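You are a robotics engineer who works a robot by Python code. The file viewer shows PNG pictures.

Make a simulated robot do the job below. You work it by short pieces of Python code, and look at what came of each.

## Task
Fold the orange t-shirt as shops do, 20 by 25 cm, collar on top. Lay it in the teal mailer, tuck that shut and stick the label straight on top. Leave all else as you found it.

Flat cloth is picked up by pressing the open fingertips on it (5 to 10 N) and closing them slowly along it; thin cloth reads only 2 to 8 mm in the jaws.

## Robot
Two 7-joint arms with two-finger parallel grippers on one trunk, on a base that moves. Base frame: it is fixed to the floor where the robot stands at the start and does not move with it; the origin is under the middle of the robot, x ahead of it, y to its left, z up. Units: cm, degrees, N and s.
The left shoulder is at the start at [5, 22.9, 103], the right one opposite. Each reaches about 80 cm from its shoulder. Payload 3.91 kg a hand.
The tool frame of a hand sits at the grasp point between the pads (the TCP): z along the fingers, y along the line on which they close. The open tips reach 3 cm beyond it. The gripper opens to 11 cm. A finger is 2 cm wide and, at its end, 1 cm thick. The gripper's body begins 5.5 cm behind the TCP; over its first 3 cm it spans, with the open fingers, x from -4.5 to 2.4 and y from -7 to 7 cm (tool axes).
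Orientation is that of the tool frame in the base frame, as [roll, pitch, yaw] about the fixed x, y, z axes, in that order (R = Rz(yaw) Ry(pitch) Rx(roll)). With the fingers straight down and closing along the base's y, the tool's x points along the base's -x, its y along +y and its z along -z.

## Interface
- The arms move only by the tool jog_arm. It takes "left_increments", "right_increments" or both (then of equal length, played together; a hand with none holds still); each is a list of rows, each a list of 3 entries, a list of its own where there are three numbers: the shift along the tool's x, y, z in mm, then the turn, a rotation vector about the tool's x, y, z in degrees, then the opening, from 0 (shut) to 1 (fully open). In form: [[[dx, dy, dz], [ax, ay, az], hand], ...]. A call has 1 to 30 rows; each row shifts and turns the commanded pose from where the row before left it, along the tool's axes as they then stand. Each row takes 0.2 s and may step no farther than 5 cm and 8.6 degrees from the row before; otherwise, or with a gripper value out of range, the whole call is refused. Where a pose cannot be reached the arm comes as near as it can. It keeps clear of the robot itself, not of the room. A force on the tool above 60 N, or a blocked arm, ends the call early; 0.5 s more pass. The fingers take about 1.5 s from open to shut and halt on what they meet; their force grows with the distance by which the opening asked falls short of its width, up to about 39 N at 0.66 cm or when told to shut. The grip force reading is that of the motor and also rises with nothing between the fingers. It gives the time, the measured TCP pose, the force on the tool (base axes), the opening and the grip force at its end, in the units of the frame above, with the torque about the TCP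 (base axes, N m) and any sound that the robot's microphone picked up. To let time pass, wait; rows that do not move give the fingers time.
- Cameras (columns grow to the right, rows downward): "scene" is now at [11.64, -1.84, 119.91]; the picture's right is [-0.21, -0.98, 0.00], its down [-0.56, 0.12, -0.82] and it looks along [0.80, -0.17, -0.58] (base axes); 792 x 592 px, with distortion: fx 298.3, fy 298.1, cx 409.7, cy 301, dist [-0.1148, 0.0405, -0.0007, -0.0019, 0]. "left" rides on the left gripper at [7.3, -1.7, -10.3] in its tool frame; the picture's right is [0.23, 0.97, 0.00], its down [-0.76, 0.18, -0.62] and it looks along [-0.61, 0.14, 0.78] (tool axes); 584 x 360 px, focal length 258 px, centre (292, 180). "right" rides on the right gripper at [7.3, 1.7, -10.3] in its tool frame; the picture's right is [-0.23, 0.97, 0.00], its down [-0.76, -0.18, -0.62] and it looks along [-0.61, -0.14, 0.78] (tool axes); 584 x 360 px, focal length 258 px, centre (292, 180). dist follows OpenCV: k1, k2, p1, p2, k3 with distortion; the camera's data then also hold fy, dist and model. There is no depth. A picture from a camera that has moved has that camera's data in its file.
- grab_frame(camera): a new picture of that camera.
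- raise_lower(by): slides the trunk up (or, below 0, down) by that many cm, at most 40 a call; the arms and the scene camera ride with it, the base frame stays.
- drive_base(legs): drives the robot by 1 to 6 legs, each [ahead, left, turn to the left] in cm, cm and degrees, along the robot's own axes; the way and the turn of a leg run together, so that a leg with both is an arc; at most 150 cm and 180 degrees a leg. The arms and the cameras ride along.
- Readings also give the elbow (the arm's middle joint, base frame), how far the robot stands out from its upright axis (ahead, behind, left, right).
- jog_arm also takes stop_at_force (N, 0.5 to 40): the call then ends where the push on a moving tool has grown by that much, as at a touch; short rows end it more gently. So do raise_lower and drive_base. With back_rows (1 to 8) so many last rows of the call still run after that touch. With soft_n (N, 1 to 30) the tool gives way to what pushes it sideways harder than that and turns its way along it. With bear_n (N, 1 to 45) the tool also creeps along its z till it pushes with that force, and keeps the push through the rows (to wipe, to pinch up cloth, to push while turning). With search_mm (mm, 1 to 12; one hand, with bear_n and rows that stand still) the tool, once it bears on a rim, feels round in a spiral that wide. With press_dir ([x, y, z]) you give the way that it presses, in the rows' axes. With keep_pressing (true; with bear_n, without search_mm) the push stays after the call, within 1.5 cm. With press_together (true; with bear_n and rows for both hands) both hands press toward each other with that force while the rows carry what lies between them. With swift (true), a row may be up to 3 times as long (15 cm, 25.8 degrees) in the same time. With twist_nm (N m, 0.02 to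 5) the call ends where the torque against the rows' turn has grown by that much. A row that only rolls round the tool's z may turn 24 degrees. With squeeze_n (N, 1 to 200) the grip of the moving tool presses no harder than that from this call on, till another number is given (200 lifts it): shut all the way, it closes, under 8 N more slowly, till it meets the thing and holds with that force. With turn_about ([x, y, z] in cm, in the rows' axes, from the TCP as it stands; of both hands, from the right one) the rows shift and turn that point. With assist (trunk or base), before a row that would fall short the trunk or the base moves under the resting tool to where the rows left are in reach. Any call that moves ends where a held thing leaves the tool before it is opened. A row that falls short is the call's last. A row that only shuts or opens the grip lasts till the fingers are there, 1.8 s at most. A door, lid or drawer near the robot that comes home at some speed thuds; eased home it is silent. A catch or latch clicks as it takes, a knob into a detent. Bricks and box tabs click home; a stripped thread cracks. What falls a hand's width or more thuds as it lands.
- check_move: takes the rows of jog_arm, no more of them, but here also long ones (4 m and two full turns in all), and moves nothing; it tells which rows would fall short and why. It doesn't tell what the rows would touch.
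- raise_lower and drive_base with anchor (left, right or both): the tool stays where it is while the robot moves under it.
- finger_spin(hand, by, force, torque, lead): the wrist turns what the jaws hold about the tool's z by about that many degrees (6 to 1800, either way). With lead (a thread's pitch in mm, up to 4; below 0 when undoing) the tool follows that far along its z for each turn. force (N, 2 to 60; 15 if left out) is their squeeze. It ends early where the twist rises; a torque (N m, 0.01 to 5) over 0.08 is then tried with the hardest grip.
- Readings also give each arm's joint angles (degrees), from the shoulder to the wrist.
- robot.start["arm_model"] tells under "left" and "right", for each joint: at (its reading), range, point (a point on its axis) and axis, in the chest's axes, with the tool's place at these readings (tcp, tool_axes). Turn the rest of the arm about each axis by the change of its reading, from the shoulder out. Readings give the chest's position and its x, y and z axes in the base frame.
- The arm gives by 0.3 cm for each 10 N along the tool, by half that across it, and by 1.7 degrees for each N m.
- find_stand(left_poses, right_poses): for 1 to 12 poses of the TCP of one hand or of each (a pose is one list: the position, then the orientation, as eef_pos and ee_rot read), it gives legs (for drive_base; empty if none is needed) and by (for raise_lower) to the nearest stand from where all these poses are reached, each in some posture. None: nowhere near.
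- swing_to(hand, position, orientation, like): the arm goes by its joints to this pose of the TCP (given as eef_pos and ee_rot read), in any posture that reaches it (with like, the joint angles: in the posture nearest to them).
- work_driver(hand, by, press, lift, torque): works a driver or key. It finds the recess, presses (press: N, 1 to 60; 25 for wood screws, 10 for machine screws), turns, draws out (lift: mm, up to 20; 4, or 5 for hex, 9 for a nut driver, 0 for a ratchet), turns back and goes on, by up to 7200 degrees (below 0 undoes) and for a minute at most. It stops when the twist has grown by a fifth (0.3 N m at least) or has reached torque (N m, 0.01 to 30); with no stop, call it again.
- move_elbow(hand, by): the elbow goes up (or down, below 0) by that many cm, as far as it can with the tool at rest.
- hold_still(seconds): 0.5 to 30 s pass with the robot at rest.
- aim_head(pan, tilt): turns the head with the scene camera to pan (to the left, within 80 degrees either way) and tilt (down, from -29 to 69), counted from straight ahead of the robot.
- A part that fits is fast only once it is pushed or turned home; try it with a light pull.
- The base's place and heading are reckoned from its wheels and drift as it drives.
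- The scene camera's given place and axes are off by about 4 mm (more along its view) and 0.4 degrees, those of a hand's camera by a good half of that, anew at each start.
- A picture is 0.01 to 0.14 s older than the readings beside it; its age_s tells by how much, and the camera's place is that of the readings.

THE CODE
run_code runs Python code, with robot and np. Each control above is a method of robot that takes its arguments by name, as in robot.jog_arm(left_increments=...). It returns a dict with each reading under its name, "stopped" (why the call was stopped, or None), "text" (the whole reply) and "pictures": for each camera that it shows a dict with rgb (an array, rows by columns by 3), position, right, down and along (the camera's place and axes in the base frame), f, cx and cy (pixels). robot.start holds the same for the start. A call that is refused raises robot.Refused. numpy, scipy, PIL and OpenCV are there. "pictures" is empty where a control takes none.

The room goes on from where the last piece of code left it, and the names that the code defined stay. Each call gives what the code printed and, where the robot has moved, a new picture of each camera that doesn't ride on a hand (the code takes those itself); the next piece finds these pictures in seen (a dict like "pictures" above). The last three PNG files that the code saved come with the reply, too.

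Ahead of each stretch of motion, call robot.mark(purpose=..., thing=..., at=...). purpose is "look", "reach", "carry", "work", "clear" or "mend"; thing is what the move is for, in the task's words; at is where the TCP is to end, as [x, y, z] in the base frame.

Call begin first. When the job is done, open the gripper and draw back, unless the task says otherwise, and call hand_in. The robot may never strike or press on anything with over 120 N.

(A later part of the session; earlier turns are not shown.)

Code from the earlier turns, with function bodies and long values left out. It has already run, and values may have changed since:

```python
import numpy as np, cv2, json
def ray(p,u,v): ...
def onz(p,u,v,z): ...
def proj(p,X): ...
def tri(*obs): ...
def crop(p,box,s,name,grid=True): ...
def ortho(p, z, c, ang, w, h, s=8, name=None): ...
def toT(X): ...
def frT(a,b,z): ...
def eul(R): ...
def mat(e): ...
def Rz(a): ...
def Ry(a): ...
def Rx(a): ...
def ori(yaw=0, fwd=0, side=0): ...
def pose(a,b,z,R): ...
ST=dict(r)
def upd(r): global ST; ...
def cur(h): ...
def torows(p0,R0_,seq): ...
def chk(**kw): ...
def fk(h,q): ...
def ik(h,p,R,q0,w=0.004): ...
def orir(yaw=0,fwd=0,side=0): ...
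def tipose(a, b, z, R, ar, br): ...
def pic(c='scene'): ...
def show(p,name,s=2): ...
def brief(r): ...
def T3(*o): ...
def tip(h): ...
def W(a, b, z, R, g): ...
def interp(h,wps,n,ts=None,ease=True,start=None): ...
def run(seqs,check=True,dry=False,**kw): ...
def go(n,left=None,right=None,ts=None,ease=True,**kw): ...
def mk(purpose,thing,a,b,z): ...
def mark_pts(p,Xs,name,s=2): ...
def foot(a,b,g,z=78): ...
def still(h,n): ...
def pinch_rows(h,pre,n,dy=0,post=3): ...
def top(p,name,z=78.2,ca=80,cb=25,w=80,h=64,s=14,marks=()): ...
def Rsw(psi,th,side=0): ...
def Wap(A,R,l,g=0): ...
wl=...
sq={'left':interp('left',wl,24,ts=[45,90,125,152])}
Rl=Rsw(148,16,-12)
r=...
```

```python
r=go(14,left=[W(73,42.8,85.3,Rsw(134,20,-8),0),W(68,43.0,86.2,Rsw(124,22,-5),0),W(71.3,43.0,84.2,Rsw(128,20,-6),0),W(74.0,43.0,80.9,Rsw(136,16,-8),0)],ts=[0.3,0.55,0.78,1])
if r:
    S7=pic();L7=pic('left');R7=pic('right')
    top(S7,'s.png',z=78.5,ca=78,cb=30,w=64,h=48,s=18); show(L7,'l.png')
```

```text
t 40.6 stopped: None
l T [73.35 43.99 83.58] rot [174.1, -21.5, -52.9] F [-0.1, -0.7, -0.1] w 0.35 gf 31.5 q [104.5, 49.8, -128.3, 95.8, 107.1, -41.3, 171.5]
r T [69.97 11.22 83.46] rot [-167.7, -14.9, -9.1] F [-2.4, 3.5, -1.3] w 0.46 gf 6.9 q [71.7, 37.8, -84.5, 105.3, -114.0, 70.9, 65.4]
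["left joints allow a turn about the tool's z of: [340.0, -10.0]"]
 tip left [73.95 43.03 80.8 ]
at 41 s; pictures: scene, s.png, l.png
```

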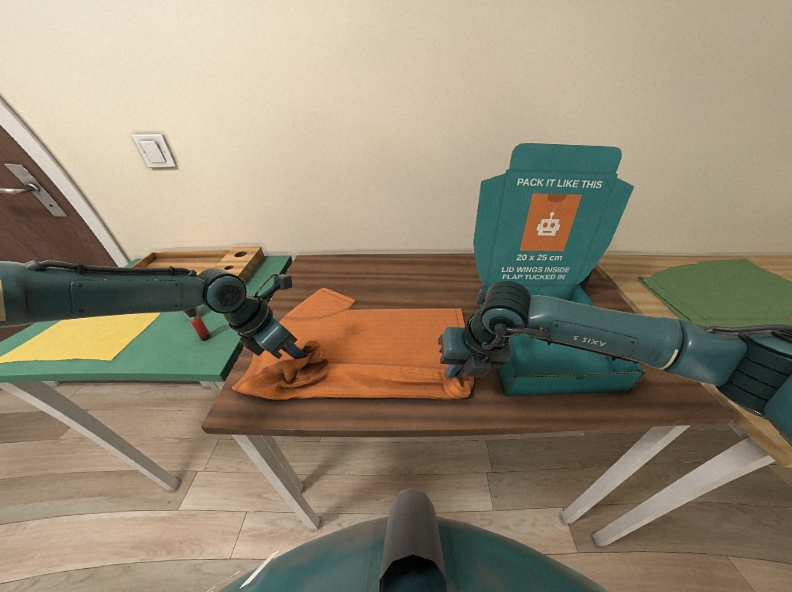

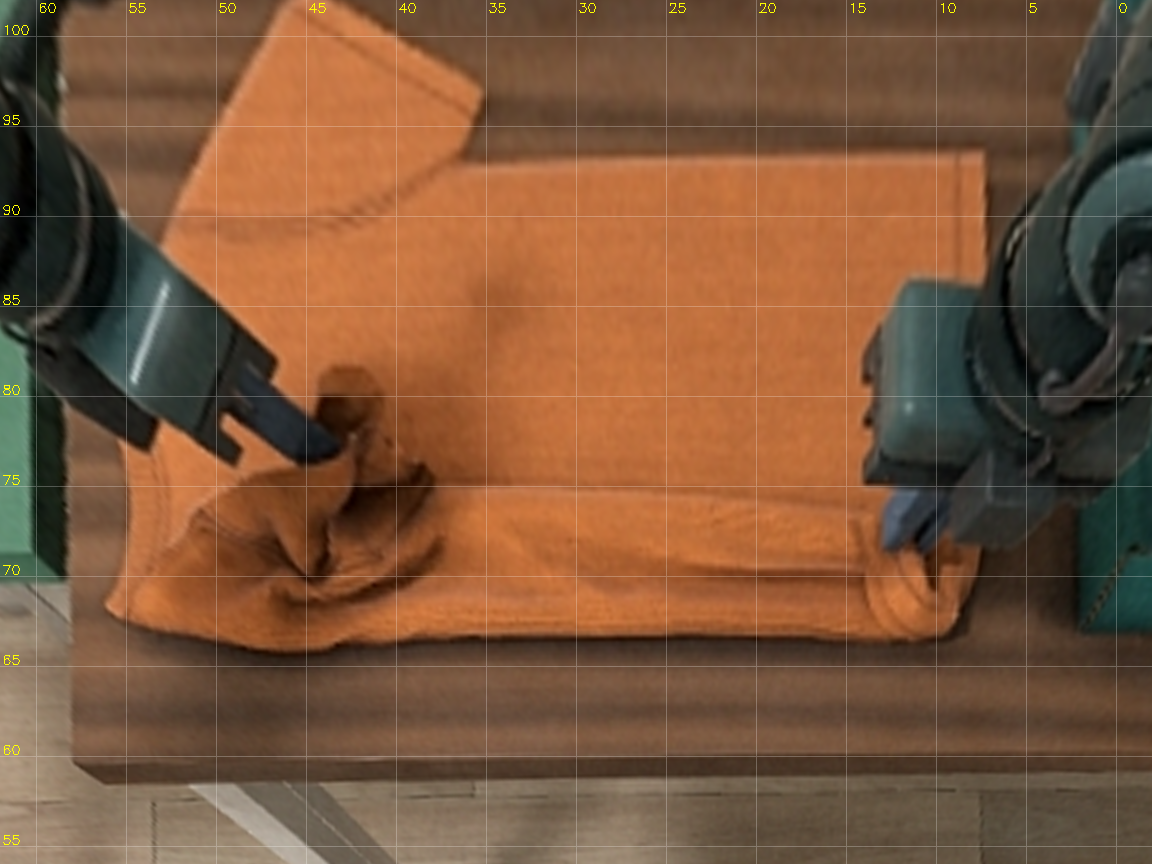

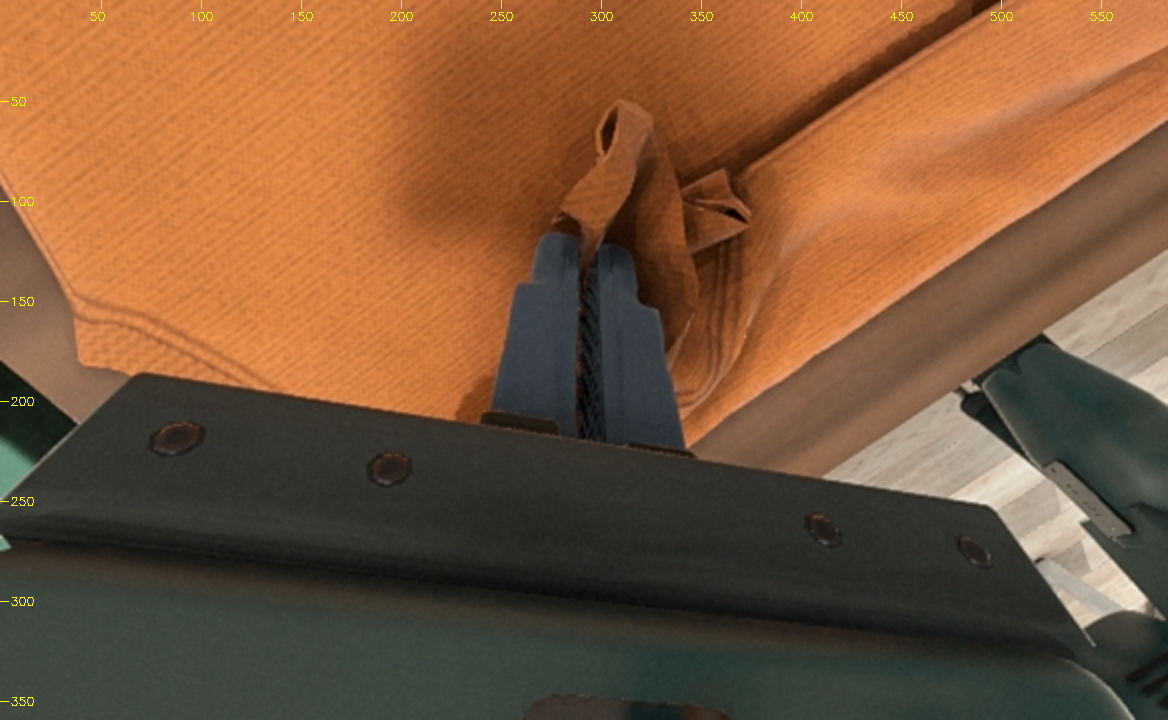

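```python
Rl=Rsw(132,16,-8); Rr_=Rsw(-175,14,12)
mk('clear','orange t-shirt',82,47,92)
r=go(14,left=[W(74.3,43.2,80.8,Rl,1.6),W(77.5,45.5,80.8,Rsw(122,12,-6),2.6),W(82,47,89,Rsw(100,0,0),4)],
        right=[W(70.8,11.4,80.5,Rr_,1.6),W(71.6,8.2,80.6,Rsw(-175,10,6),2.4),W(76,10,89,Rsw(-178,0,0),4)],ts=[0.25,0.6,1])
if r:
    S7=pic();L7=pic('left');R7=pic('right')
    top(S7,'s.png',z=78.5,ca=78,cb=30,w=64,h=48,s=18); show(L7,'l.png'); show(R7,'r.png')
```

```text
t 44.5 stopped: None
l T [82.03 47.08 92.04] rot [179.7, -0.3, -90.6] F [0.0, 0.2, -0.1] w 3.97 gf 0.0 q [105.0, 29.5, -121.4, 59.3, 114.3, -77.2, 123.4]
r T [76.    9.92 92.05] rot [-179.7, -0.1, -8.6] F [-2.4, 2.9, -1.9] w 3.97 gf 0.1 q [85.2, 23.6, -81.9, 77.4, -95.6, 94.8, 51.2]
["left joints allow a turn about the tool's z of: [290.0, -50.0]", "right joints allow a turn about the tool's z of: [120.0, -220.0]"]
 tip left [82.02 47.07 89.04]
 tip right [76.    9.93 89.05]
at 44 s; pictures: scene, s.png, l.png, r.png
```

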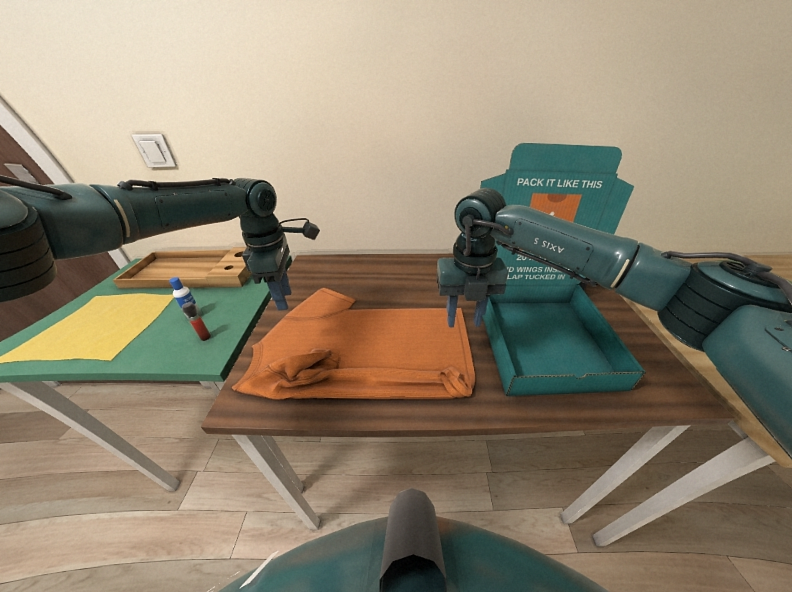

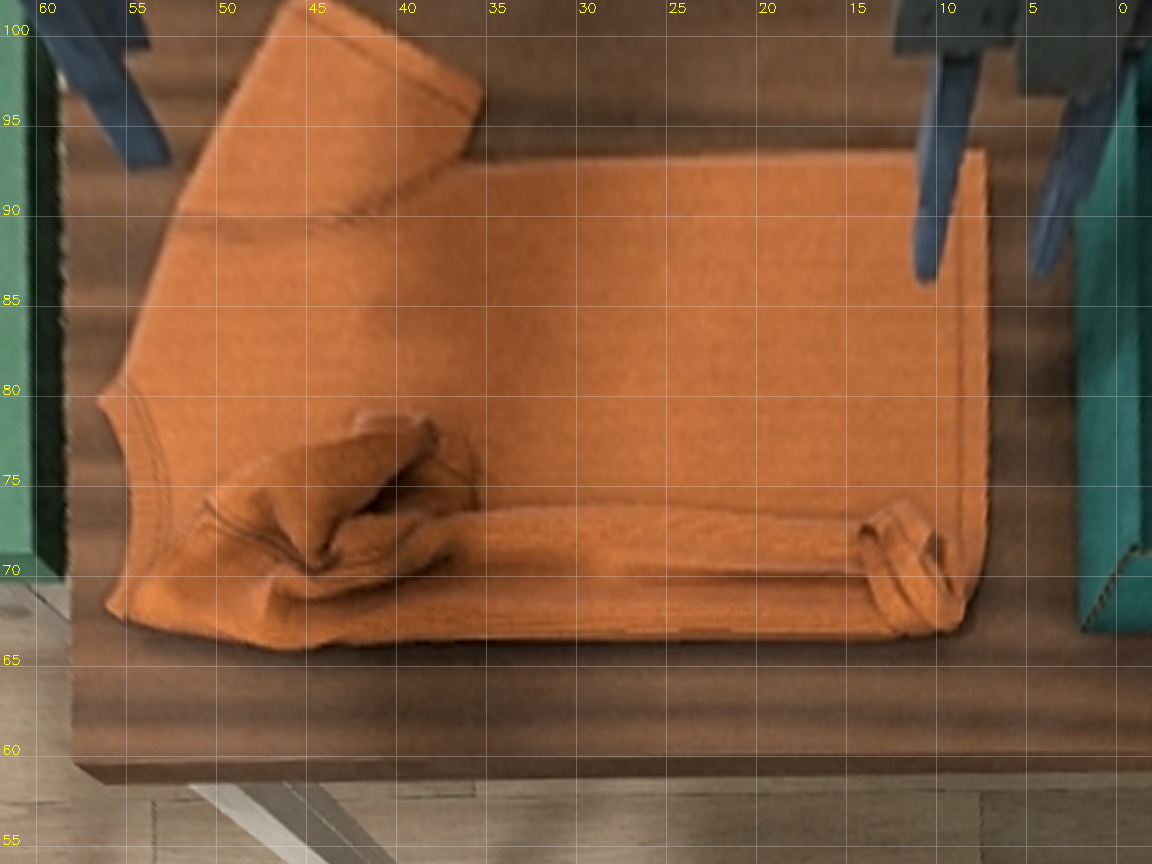

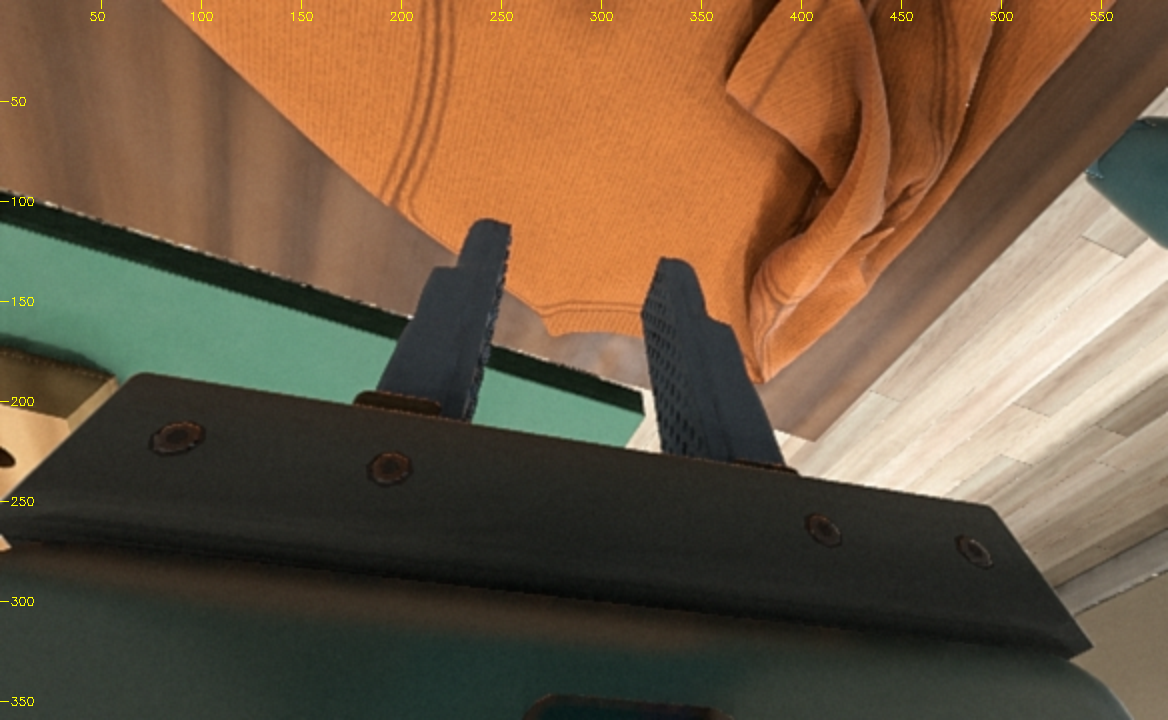

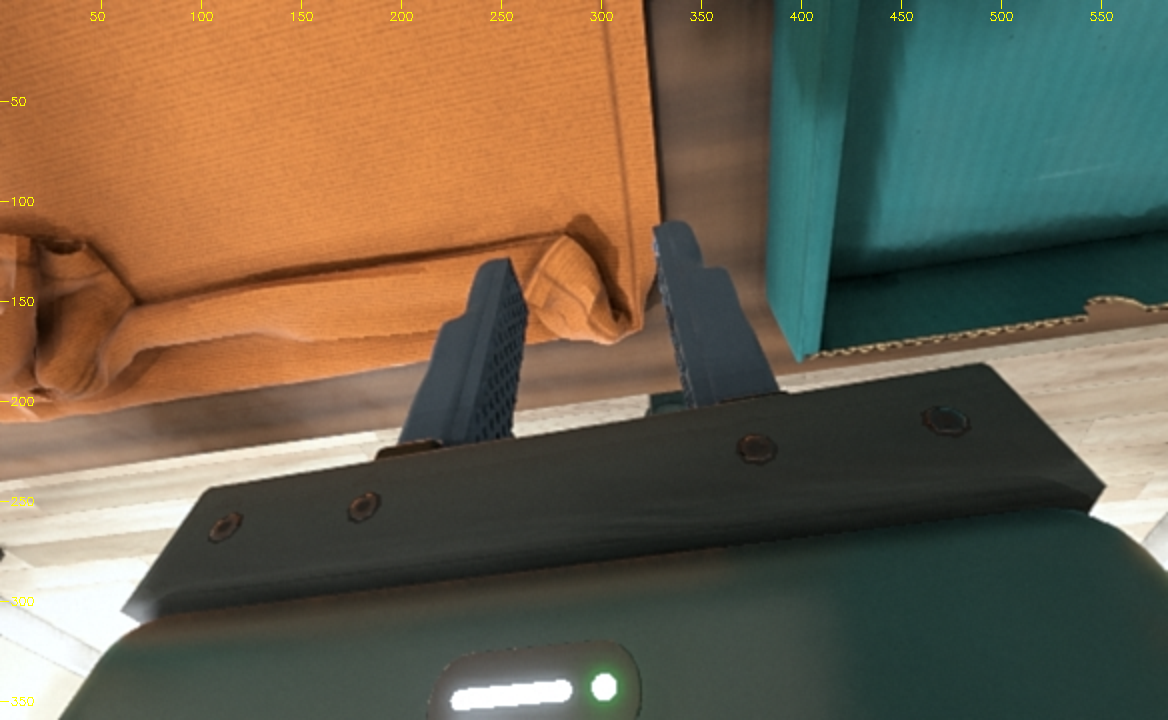

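```python
crop(S7,(225,335,365,410),10,'s.png'); crop(L7,(330,0,560,220),5,'l.png'); crop(R7,(0,90,340,220),4,'r.png')
```

```text
at 44 s; pictures: s.png, l.png, r.png
```

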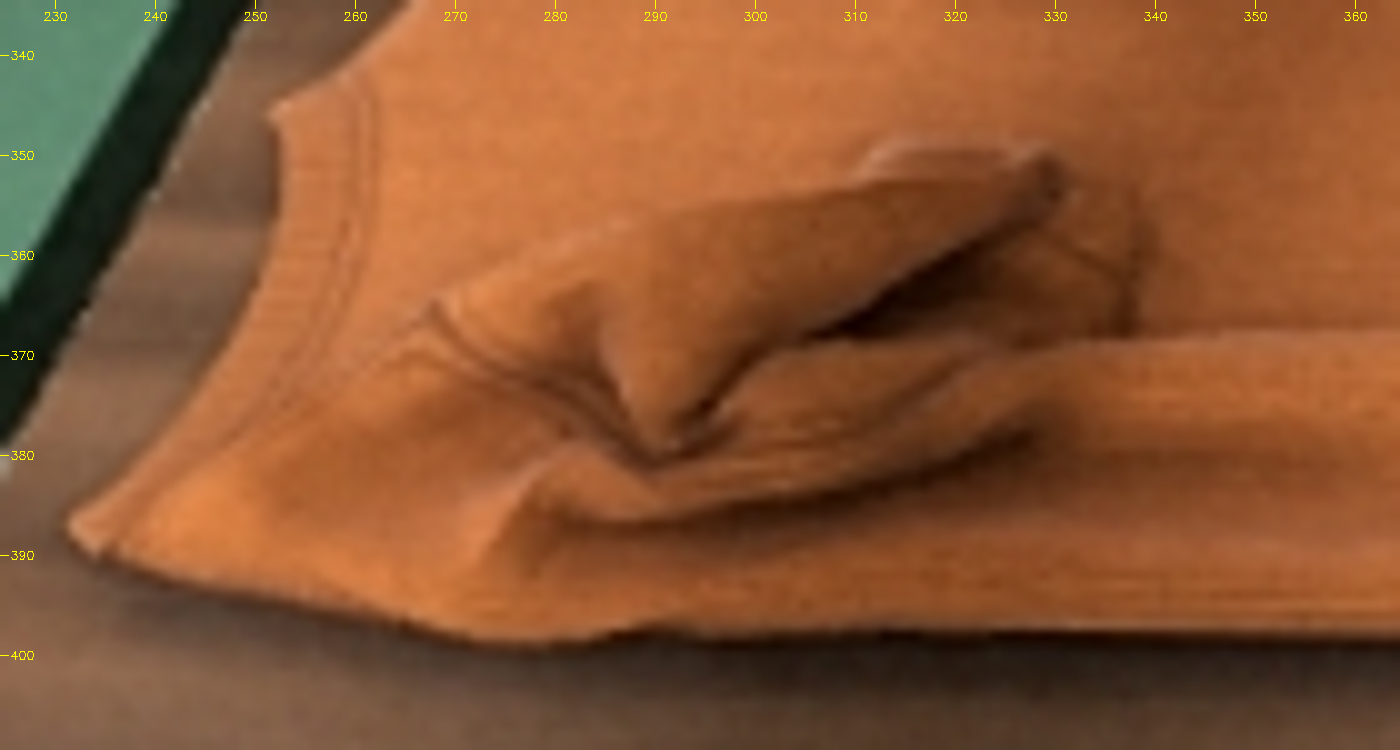

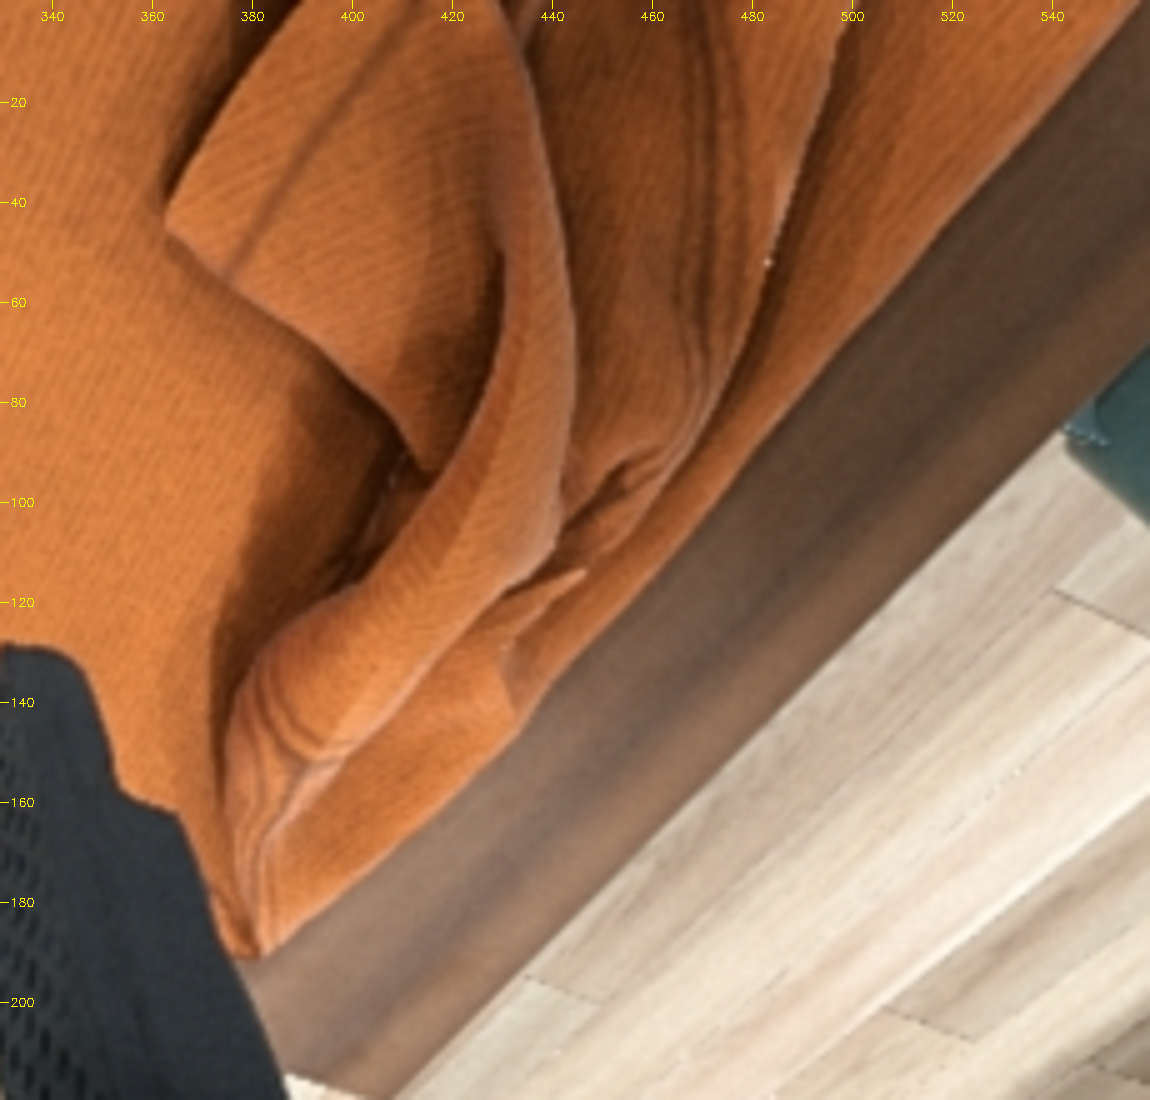

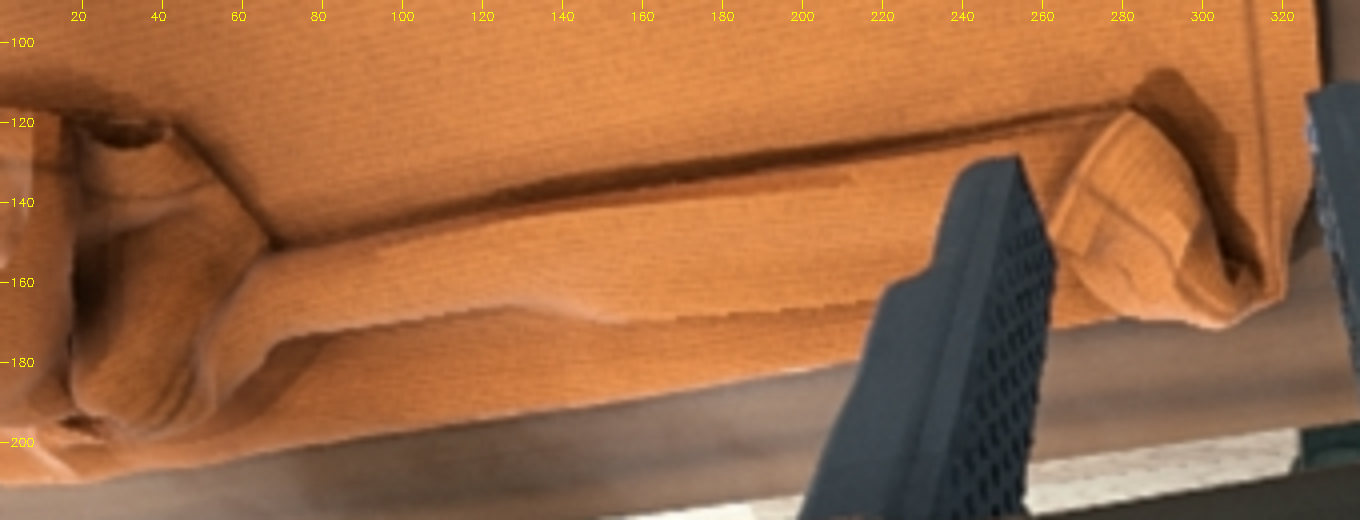

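```python
print('tip',T3((S7,312,350),(L7,363,43)))
print('apex',T3((S7,291,380),(L7,440,110),(R7,16,194)),T3((S7,291,380),(L7,440,110)))
print('shoulder seam',T3((S7,268,365),(L7,379,130)))
print('cuff low',T3((S7,338,355),(R7,42,120)))
print('armpit',T3((S7,338,367.5),(R7,67,150)))
print('kink',T3((S7,279,379),(L7,446,114)))
print('neckN',T3((S7,231.5,387),(L7,378,191)))
print('neckF',T3((S7,251.5,345.5),(L7,275,167)))
crop(S7,(400,340,500,410),12,'s.png')
def tops(p,name,z,ca,cb,w,h,s): top(p,name,z,ca,cb,w,h,s)
top(L7,'l.png',z=79.5,ca=76,cb=46,w=26,h=26,s=35); top(R7,'r.png',z=79.2,ca=74,cb=22,w=40,h=24,s=30)
```

```text
tip (array([78.07, 41.83, 79.17]), [0.0, 0.0])
apex (array([69.4 , 43.66, 80.17]), [0.19, 0.36, 0.44]) (array([69.08, 43.55, 80.3 ]), [0.04, 0.04])
shoulder seam (array([72.55, 48.39, 80.32]), [0.95, 0.95])
cuff low (array([77.  , 35.77, 78.49]), [0.32, 0.32])
armpit (array([73.49, 35.2 , 78.8 ]), [0.11, 0.11])
kink (array([68.54, 44.44, 81.23]), [0.94, 0.94])
neckN (array([67.59, 54.93, 79.32]), [0.45, 0.45])
neckF (array([79.96, 56.75, 78.27]), [0.05, 0.05])
at 44 s; pictures: s.png, l.png, r.png
```

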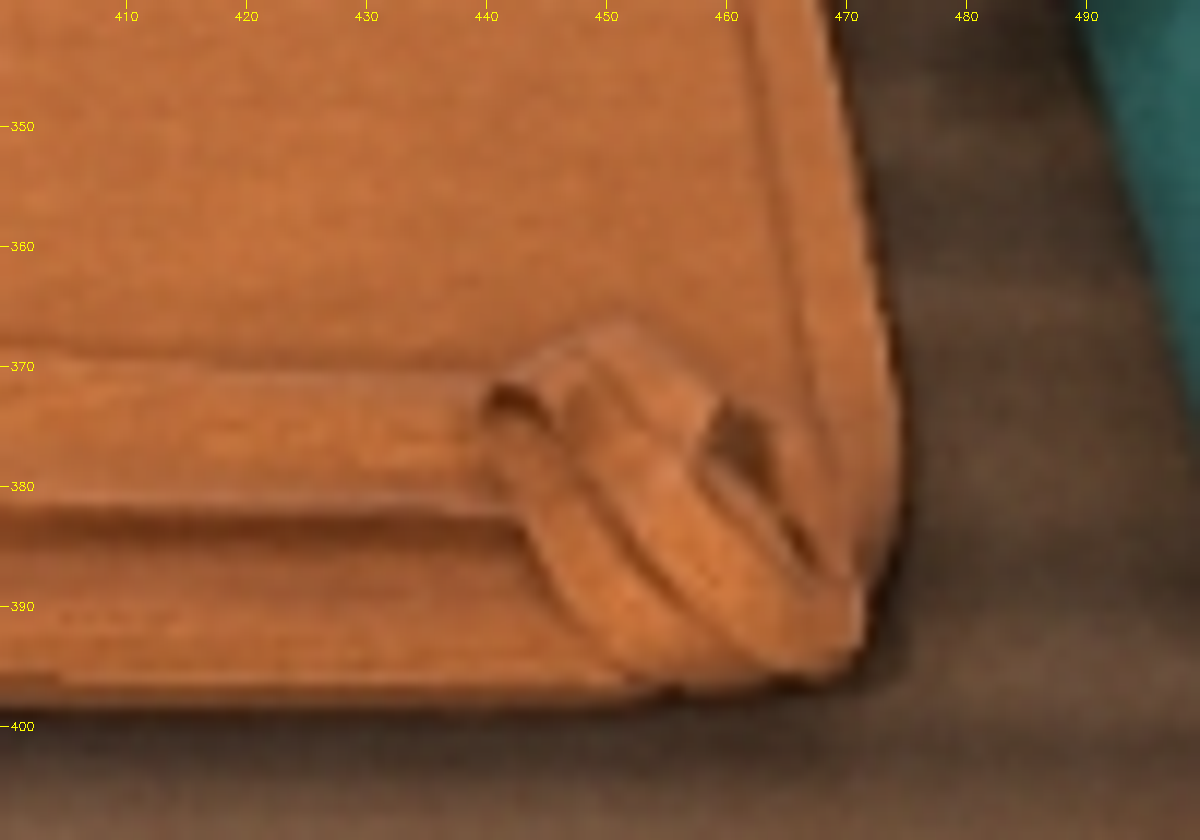

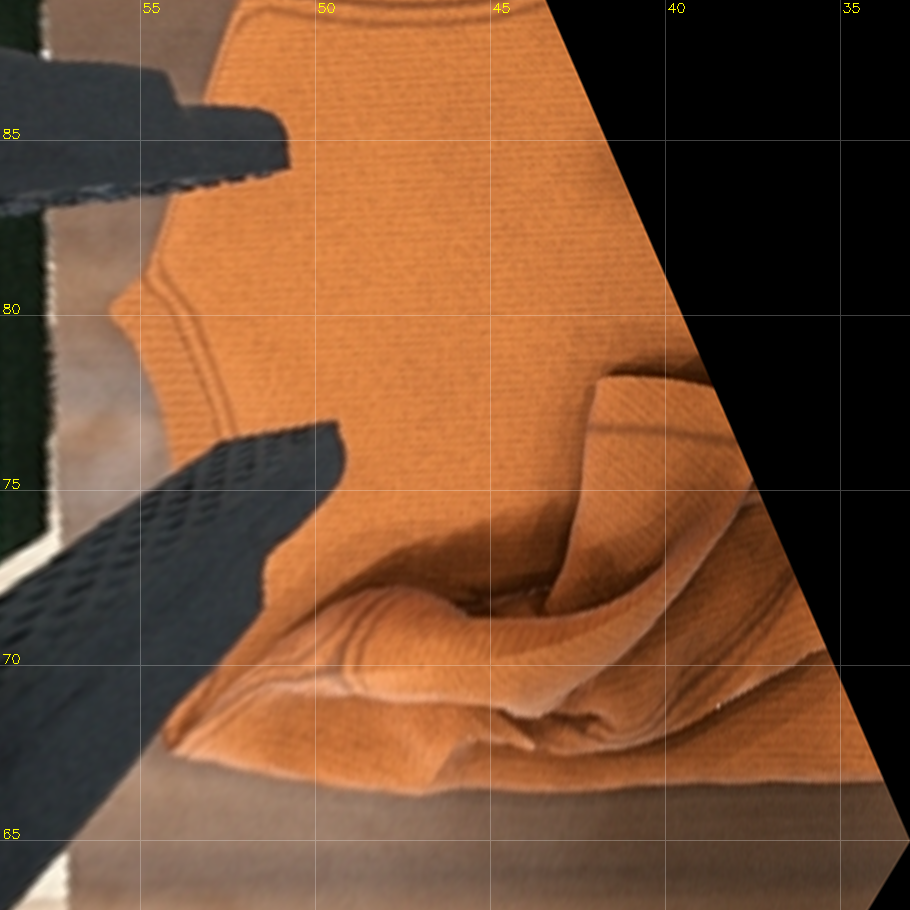

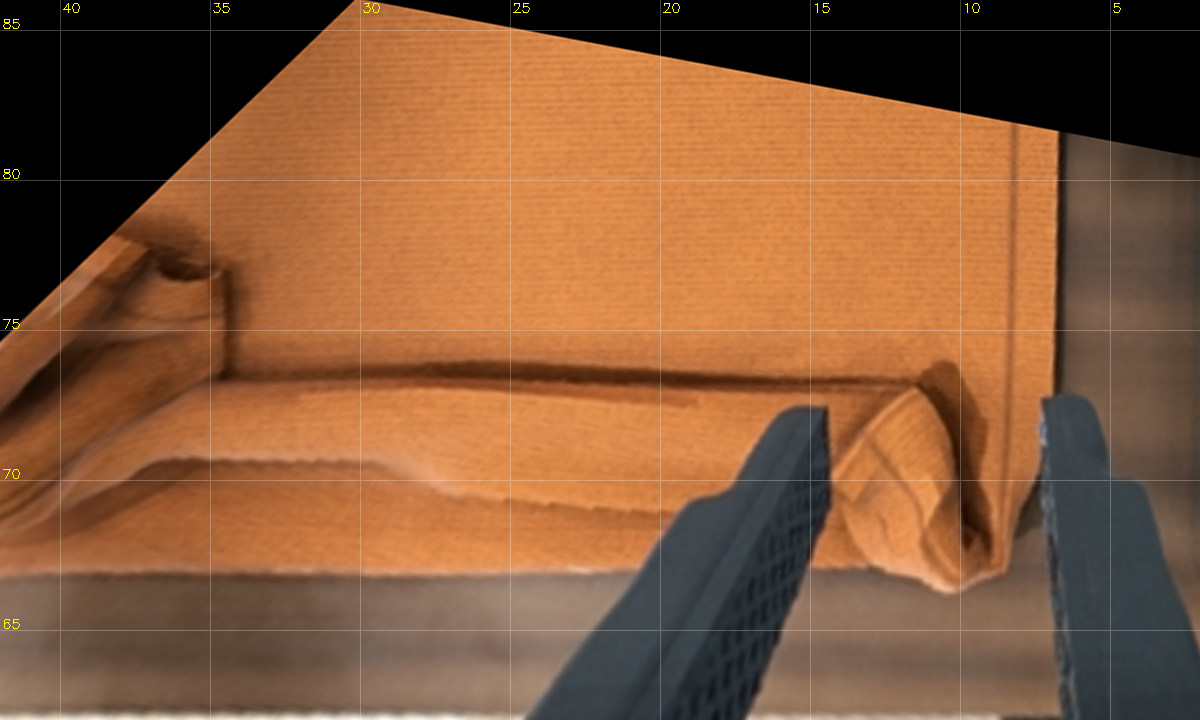

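```python
print('corner',T3((S7,439.5,374),(R7,262,148)))
print('hinge far',T3((S7,450,366),(R7,282,117)))
print('hinge near',T3((S7,470,388),(R7,319,164)))
print('wrinkle',T3((S7,442,382),(R7,214,166)))
Rpin=ori(-178,18,25); Rdr=ori(100,0,-12)
sl=[W(78,41.5,84,Rdr,0),W(77.2,41,78.5,Rdr,0),W(83,44.3,78.5,Rdr,0)]
sr=[W(67.5,34,84,Rpin,0),W(67.5,36,78.7,Rpin,0),W(67.5,36,78.7,Rpin,0)]
print(chk(left=sl,right=sr))
```

```text
corner (array([70.78, 14.31, 80.25]), [0.32, 0.32])
hinge far (array([73.36, 11.83, 79.56]), [0.4, 0.4])
hinge near (array([67.65,  8.84, 80.05]), [0.19, 0.19])
wrinkle (array([69.48, 16.54, 81.38]), [2.46, 2.46])
every row is in reach
at 44 s; pictures: scene
```

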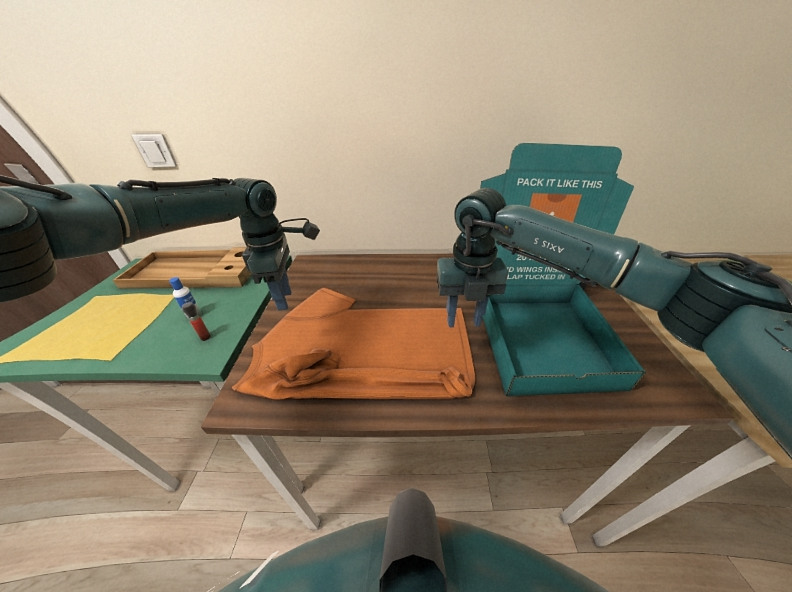

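```python
Rb=ori(-178)
mk('mend','orange t-shirt',73,7,86)
s={'right':interp('right',[W(70.5,16.3,83,Rb,0),W(70.1,16.4,79.3,Rb,0),W(71.5,11.5,79.1,Rb,0),W(72.8,7,79.0,Rb,0),W(72.8,6.6,83.5,Rb,0)],22,ts=[0.3,0.45,0.65,0.85,1]),
   'left':interp('left',[W(78,42,85,Rdr,0),W(77.4,41.2,83.3,Rdr,0)],22,ts=[0.6,1])}
r=run(s)
if r:
    S7=pic();L7=pic('left');R7=pic('right')
    top(S7,'s.png',z=78.5,ca=78,cb=30,w=64,h=48,s=18); mark_pts(L7,[(77.2,41,79)],'l.png'); show(R7,'r.png')
```

```text
t 49.3 stopped: None
l T [77.41 41.8  86.25] rot [177.9, -11.7, -90.8] F [0.3, 0.0, -0.1] w 0.0 gf 30.2 q [100.4, 36.2, -119.3, 75.8, 115.5, -63.7, 130.2]
r T [72.77  6.58 86.48] rot [179.8, 0.3, -8.6] F [-2.1, 2.9, -1.7] w 0.0 gf 30.8 q [79.5, 31.8, -84.6, 87.9, -98.8, 89.8, 53.6]
["left joints allow a turn about the tool's z of: [300.0, -50.0]", "right joints allow a turn about the tool's z of: [120.0, -220.0]"]
 tip right [72.75  6.57 83.48]
 tip left [77.41 41.18 83.31]
at 49 s; pictures: scene, s.png, l.png, r.png
```

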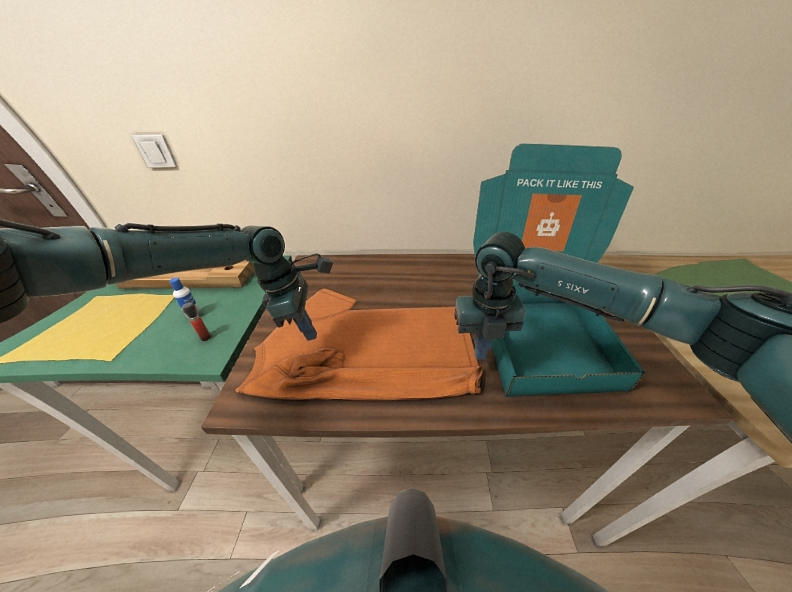

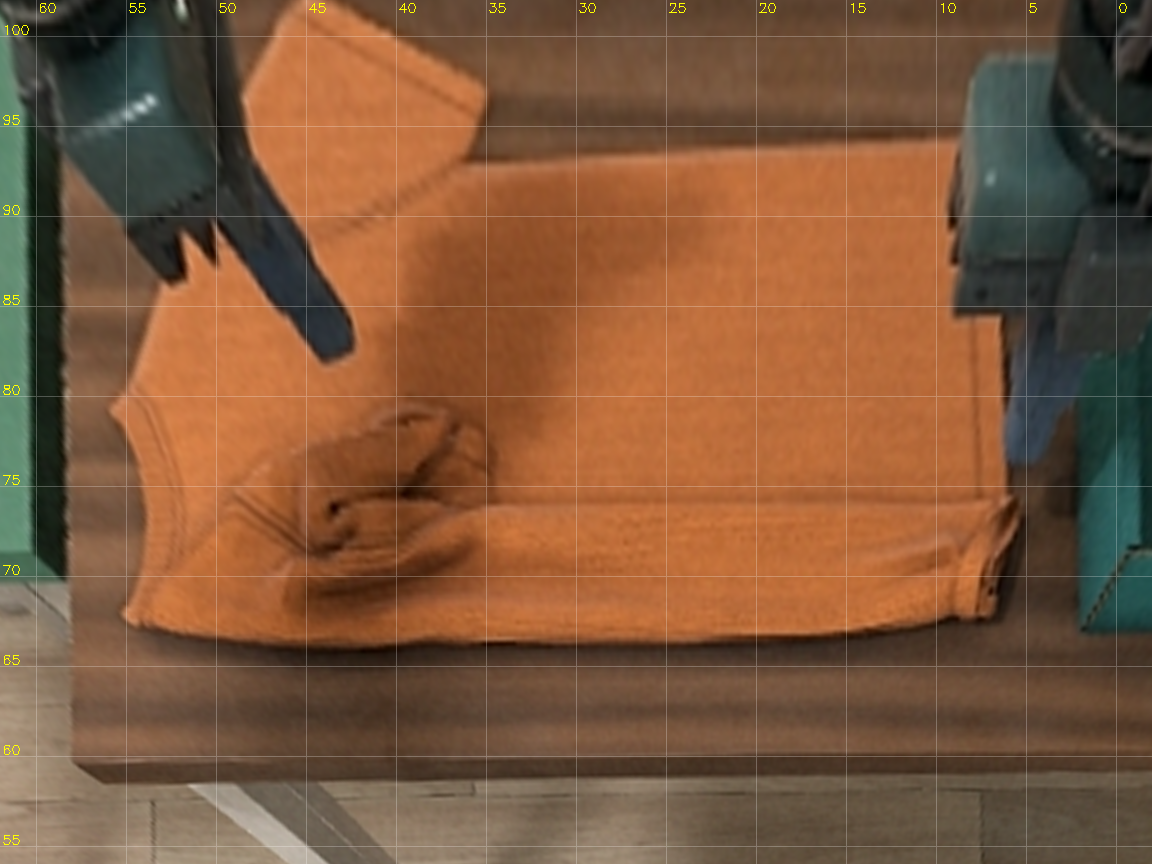

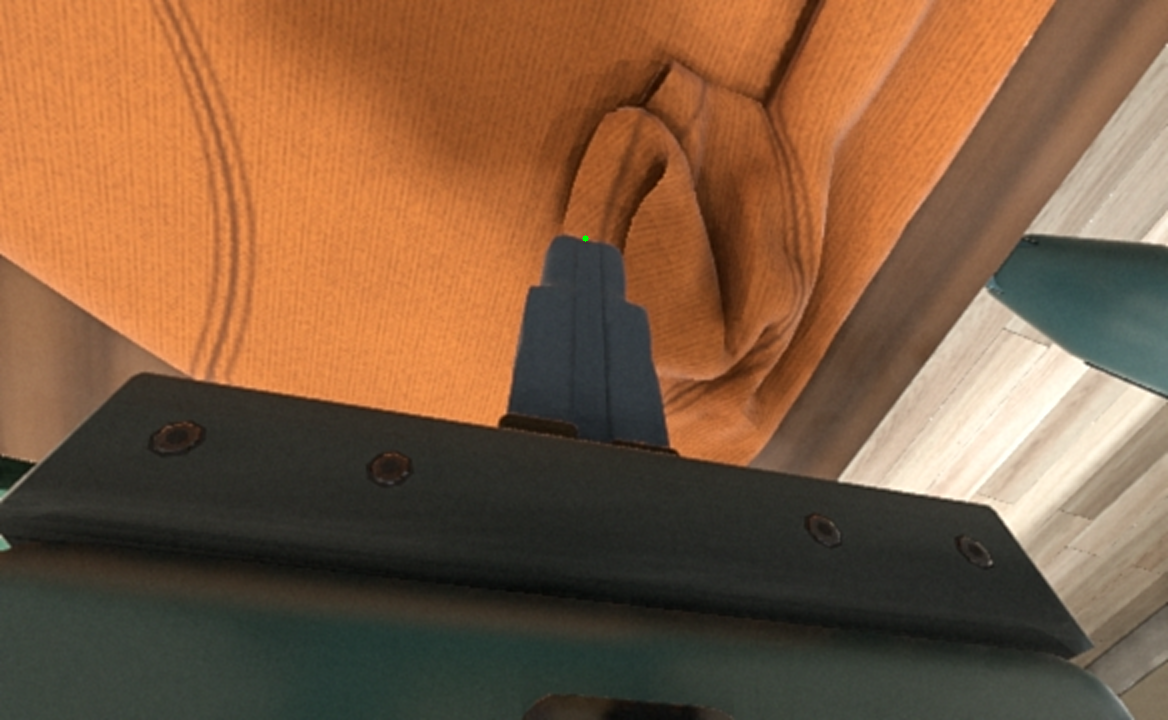

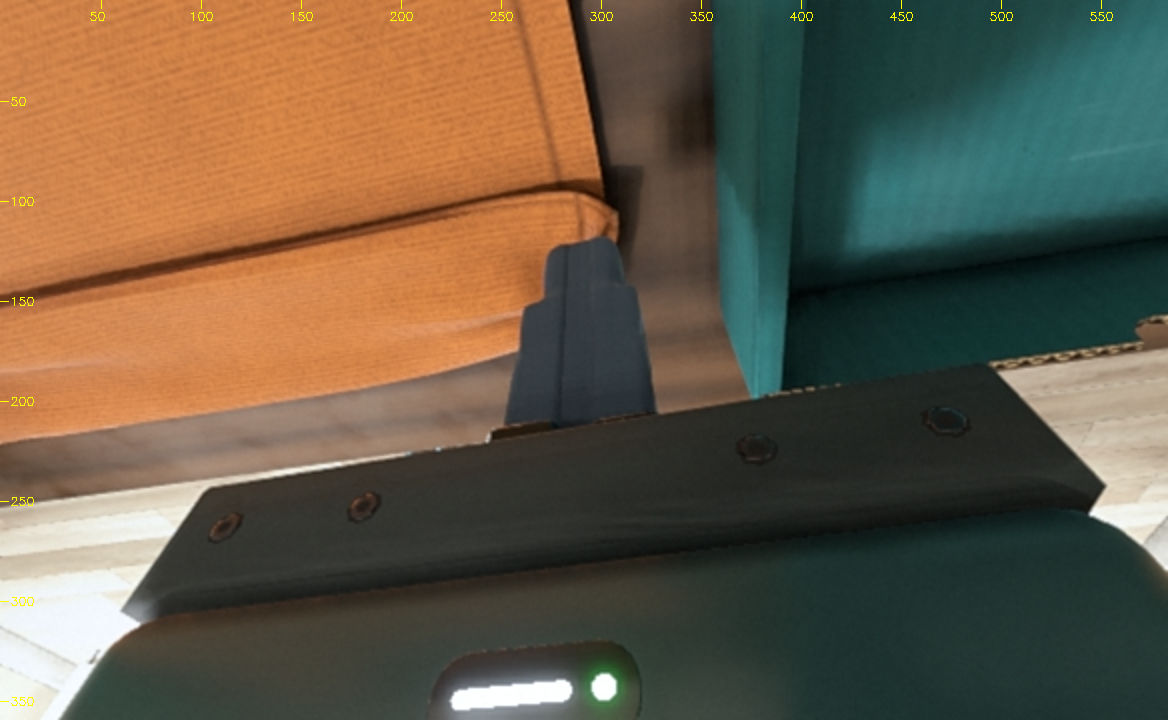

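```python
top(L7,'l.png',z=79.2,ca=75,cb=42,w=24,h=24,s=38,marks=[(77,40.3)])
crop(S7,(235,335,365,410),10,'s.png')
```

```text
at 49 s; pictures: l.png, s.png
```

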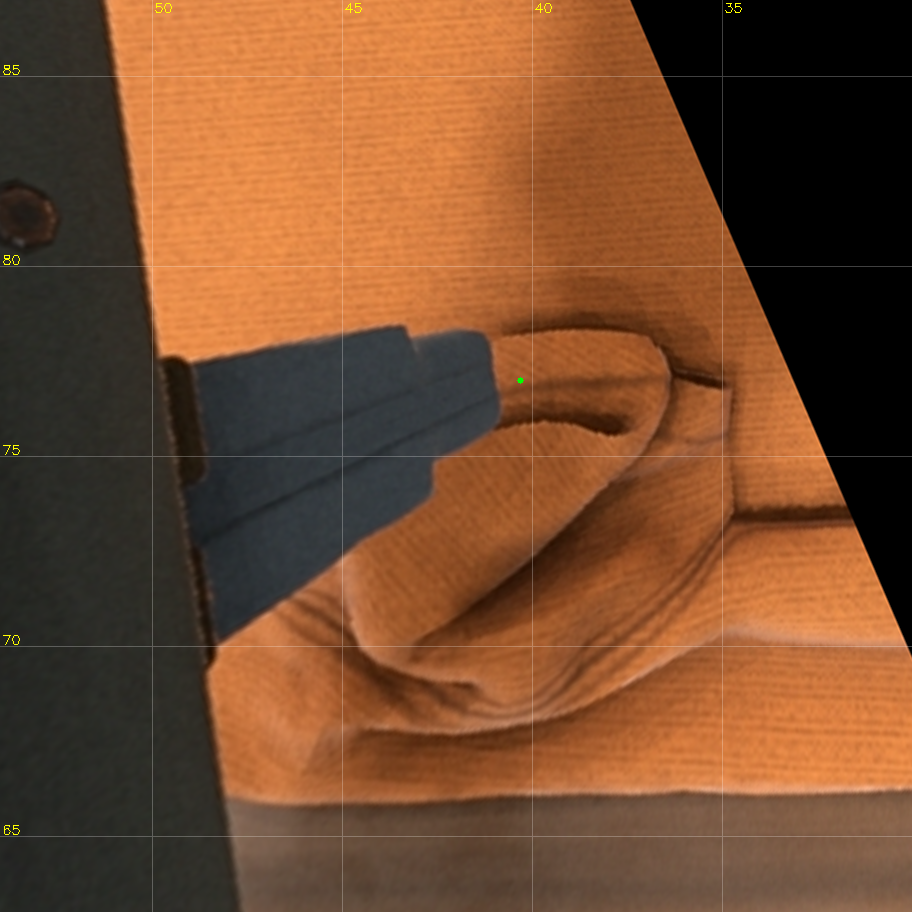

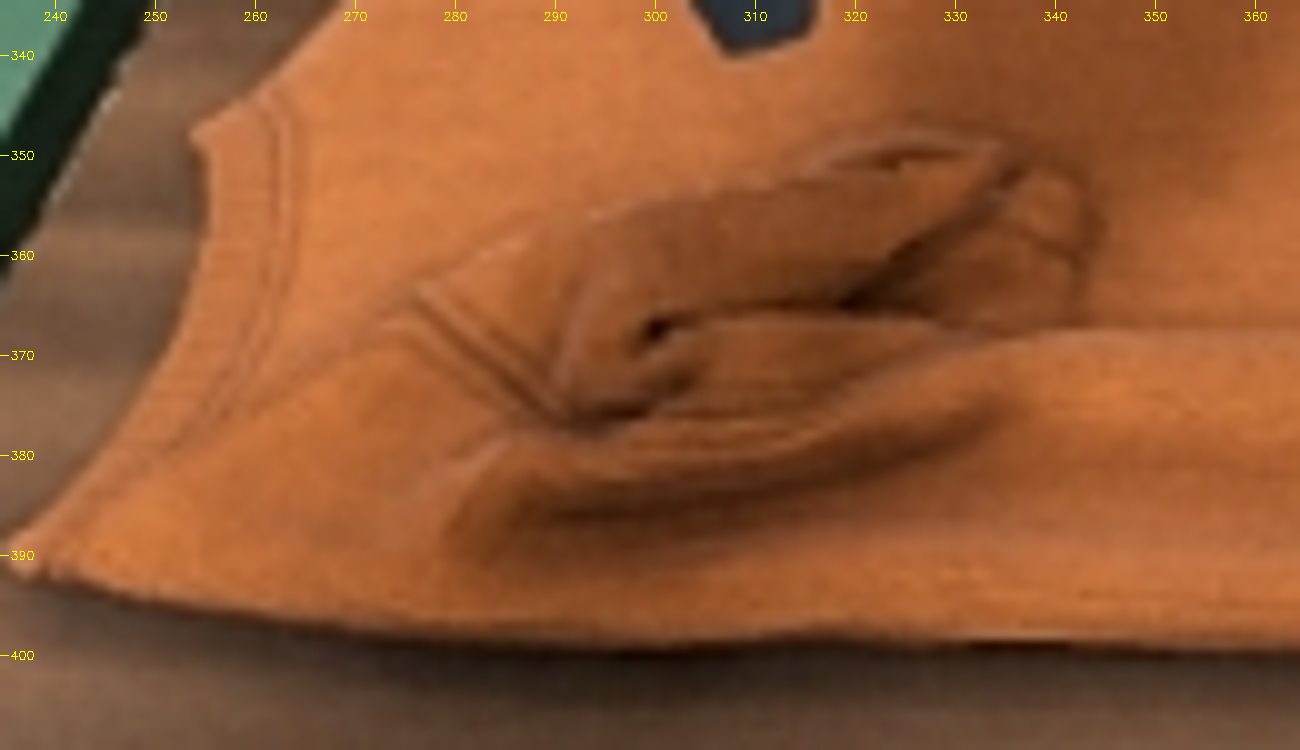

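```python
Rpin=ori(-178,15,22); Rdr=ori(100,0,-6)
mk('mend','orange t-shirt',67.3,34.3,81.5)
r=go(14,right=[W(70,20,84.5,ori(-178,7,10),0),W(68,33,83,Rpin,0),W(68,35.3,79.6,Rpin,0)],
        left=[W(78.2,40.2,82.5,Rdr,0),W(78.2,39.9,81,Rdr,0),W(77.8,39.8,79.0,Rdr,0)],ts=[0.4,0.75,1])
r=robot.jog_arm(left_increments=still('left',7),right_increments=still('right',7),bear_n=3,keep_pressing=True); brief(r); print(tip('left'),tip('right'))
L7=pic('left'); show(L7,'l.png')
```

```text
t 52.4 stopped: None
l T [77.81 40.18 82.  ] rot [178.8, -6.0, -90.6] F [0.2, -0.1, 0.3] w 0.0 gf 30.1 q [97.2, 29.6, -122.8, 72.5, 111.8, -61.0, 134.8]
r T [67.33 34.3  82.23] rot [-157.8, -14.6, -14.8] F [-3.5, 2.2, -0.2] w 0.0 gf 30.0 q [70.0, 3.0, -88.0, 85.5, -123.3, 66.4, 86.5]
["left joints allow a turn about the tool's z of: [310.0, -40.0]", "right joints allow a turn about the tool's z of: [120.0, -270.0]"]
 tip left [77.8  39.86 79.02]
 tip right [68.11 35.39 79.54]
t 54.2 stopped: None
l T [77.76 40.1  81.27] rot [178.8, -6.0, -90.6] F [-0.1, 0.5, 2.2] w 0.0 gf 30.0 q [96.3, 29.3, -122.8, 72.0, 111.4, -60.4, 134.7]
r T [67.48 34.49 81.63] rot [-157.9, -14.7, -14.9] F [-3.4, 2.2, 0.0] w 0.0 gf 30.0 q [69.5, 2.5, -88.3, 84.3, -123.7, 65.7, 86.1]
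["left joints allow a turn about the tool's z of: [310.0, -40.0]", "right joints allow a turn about the tool's z of: [120.0, -270.0]"]
[77.76 39.78 78.29] [68.27 35.56 78.94]
at 54 s; pictures: scene, l.png
```

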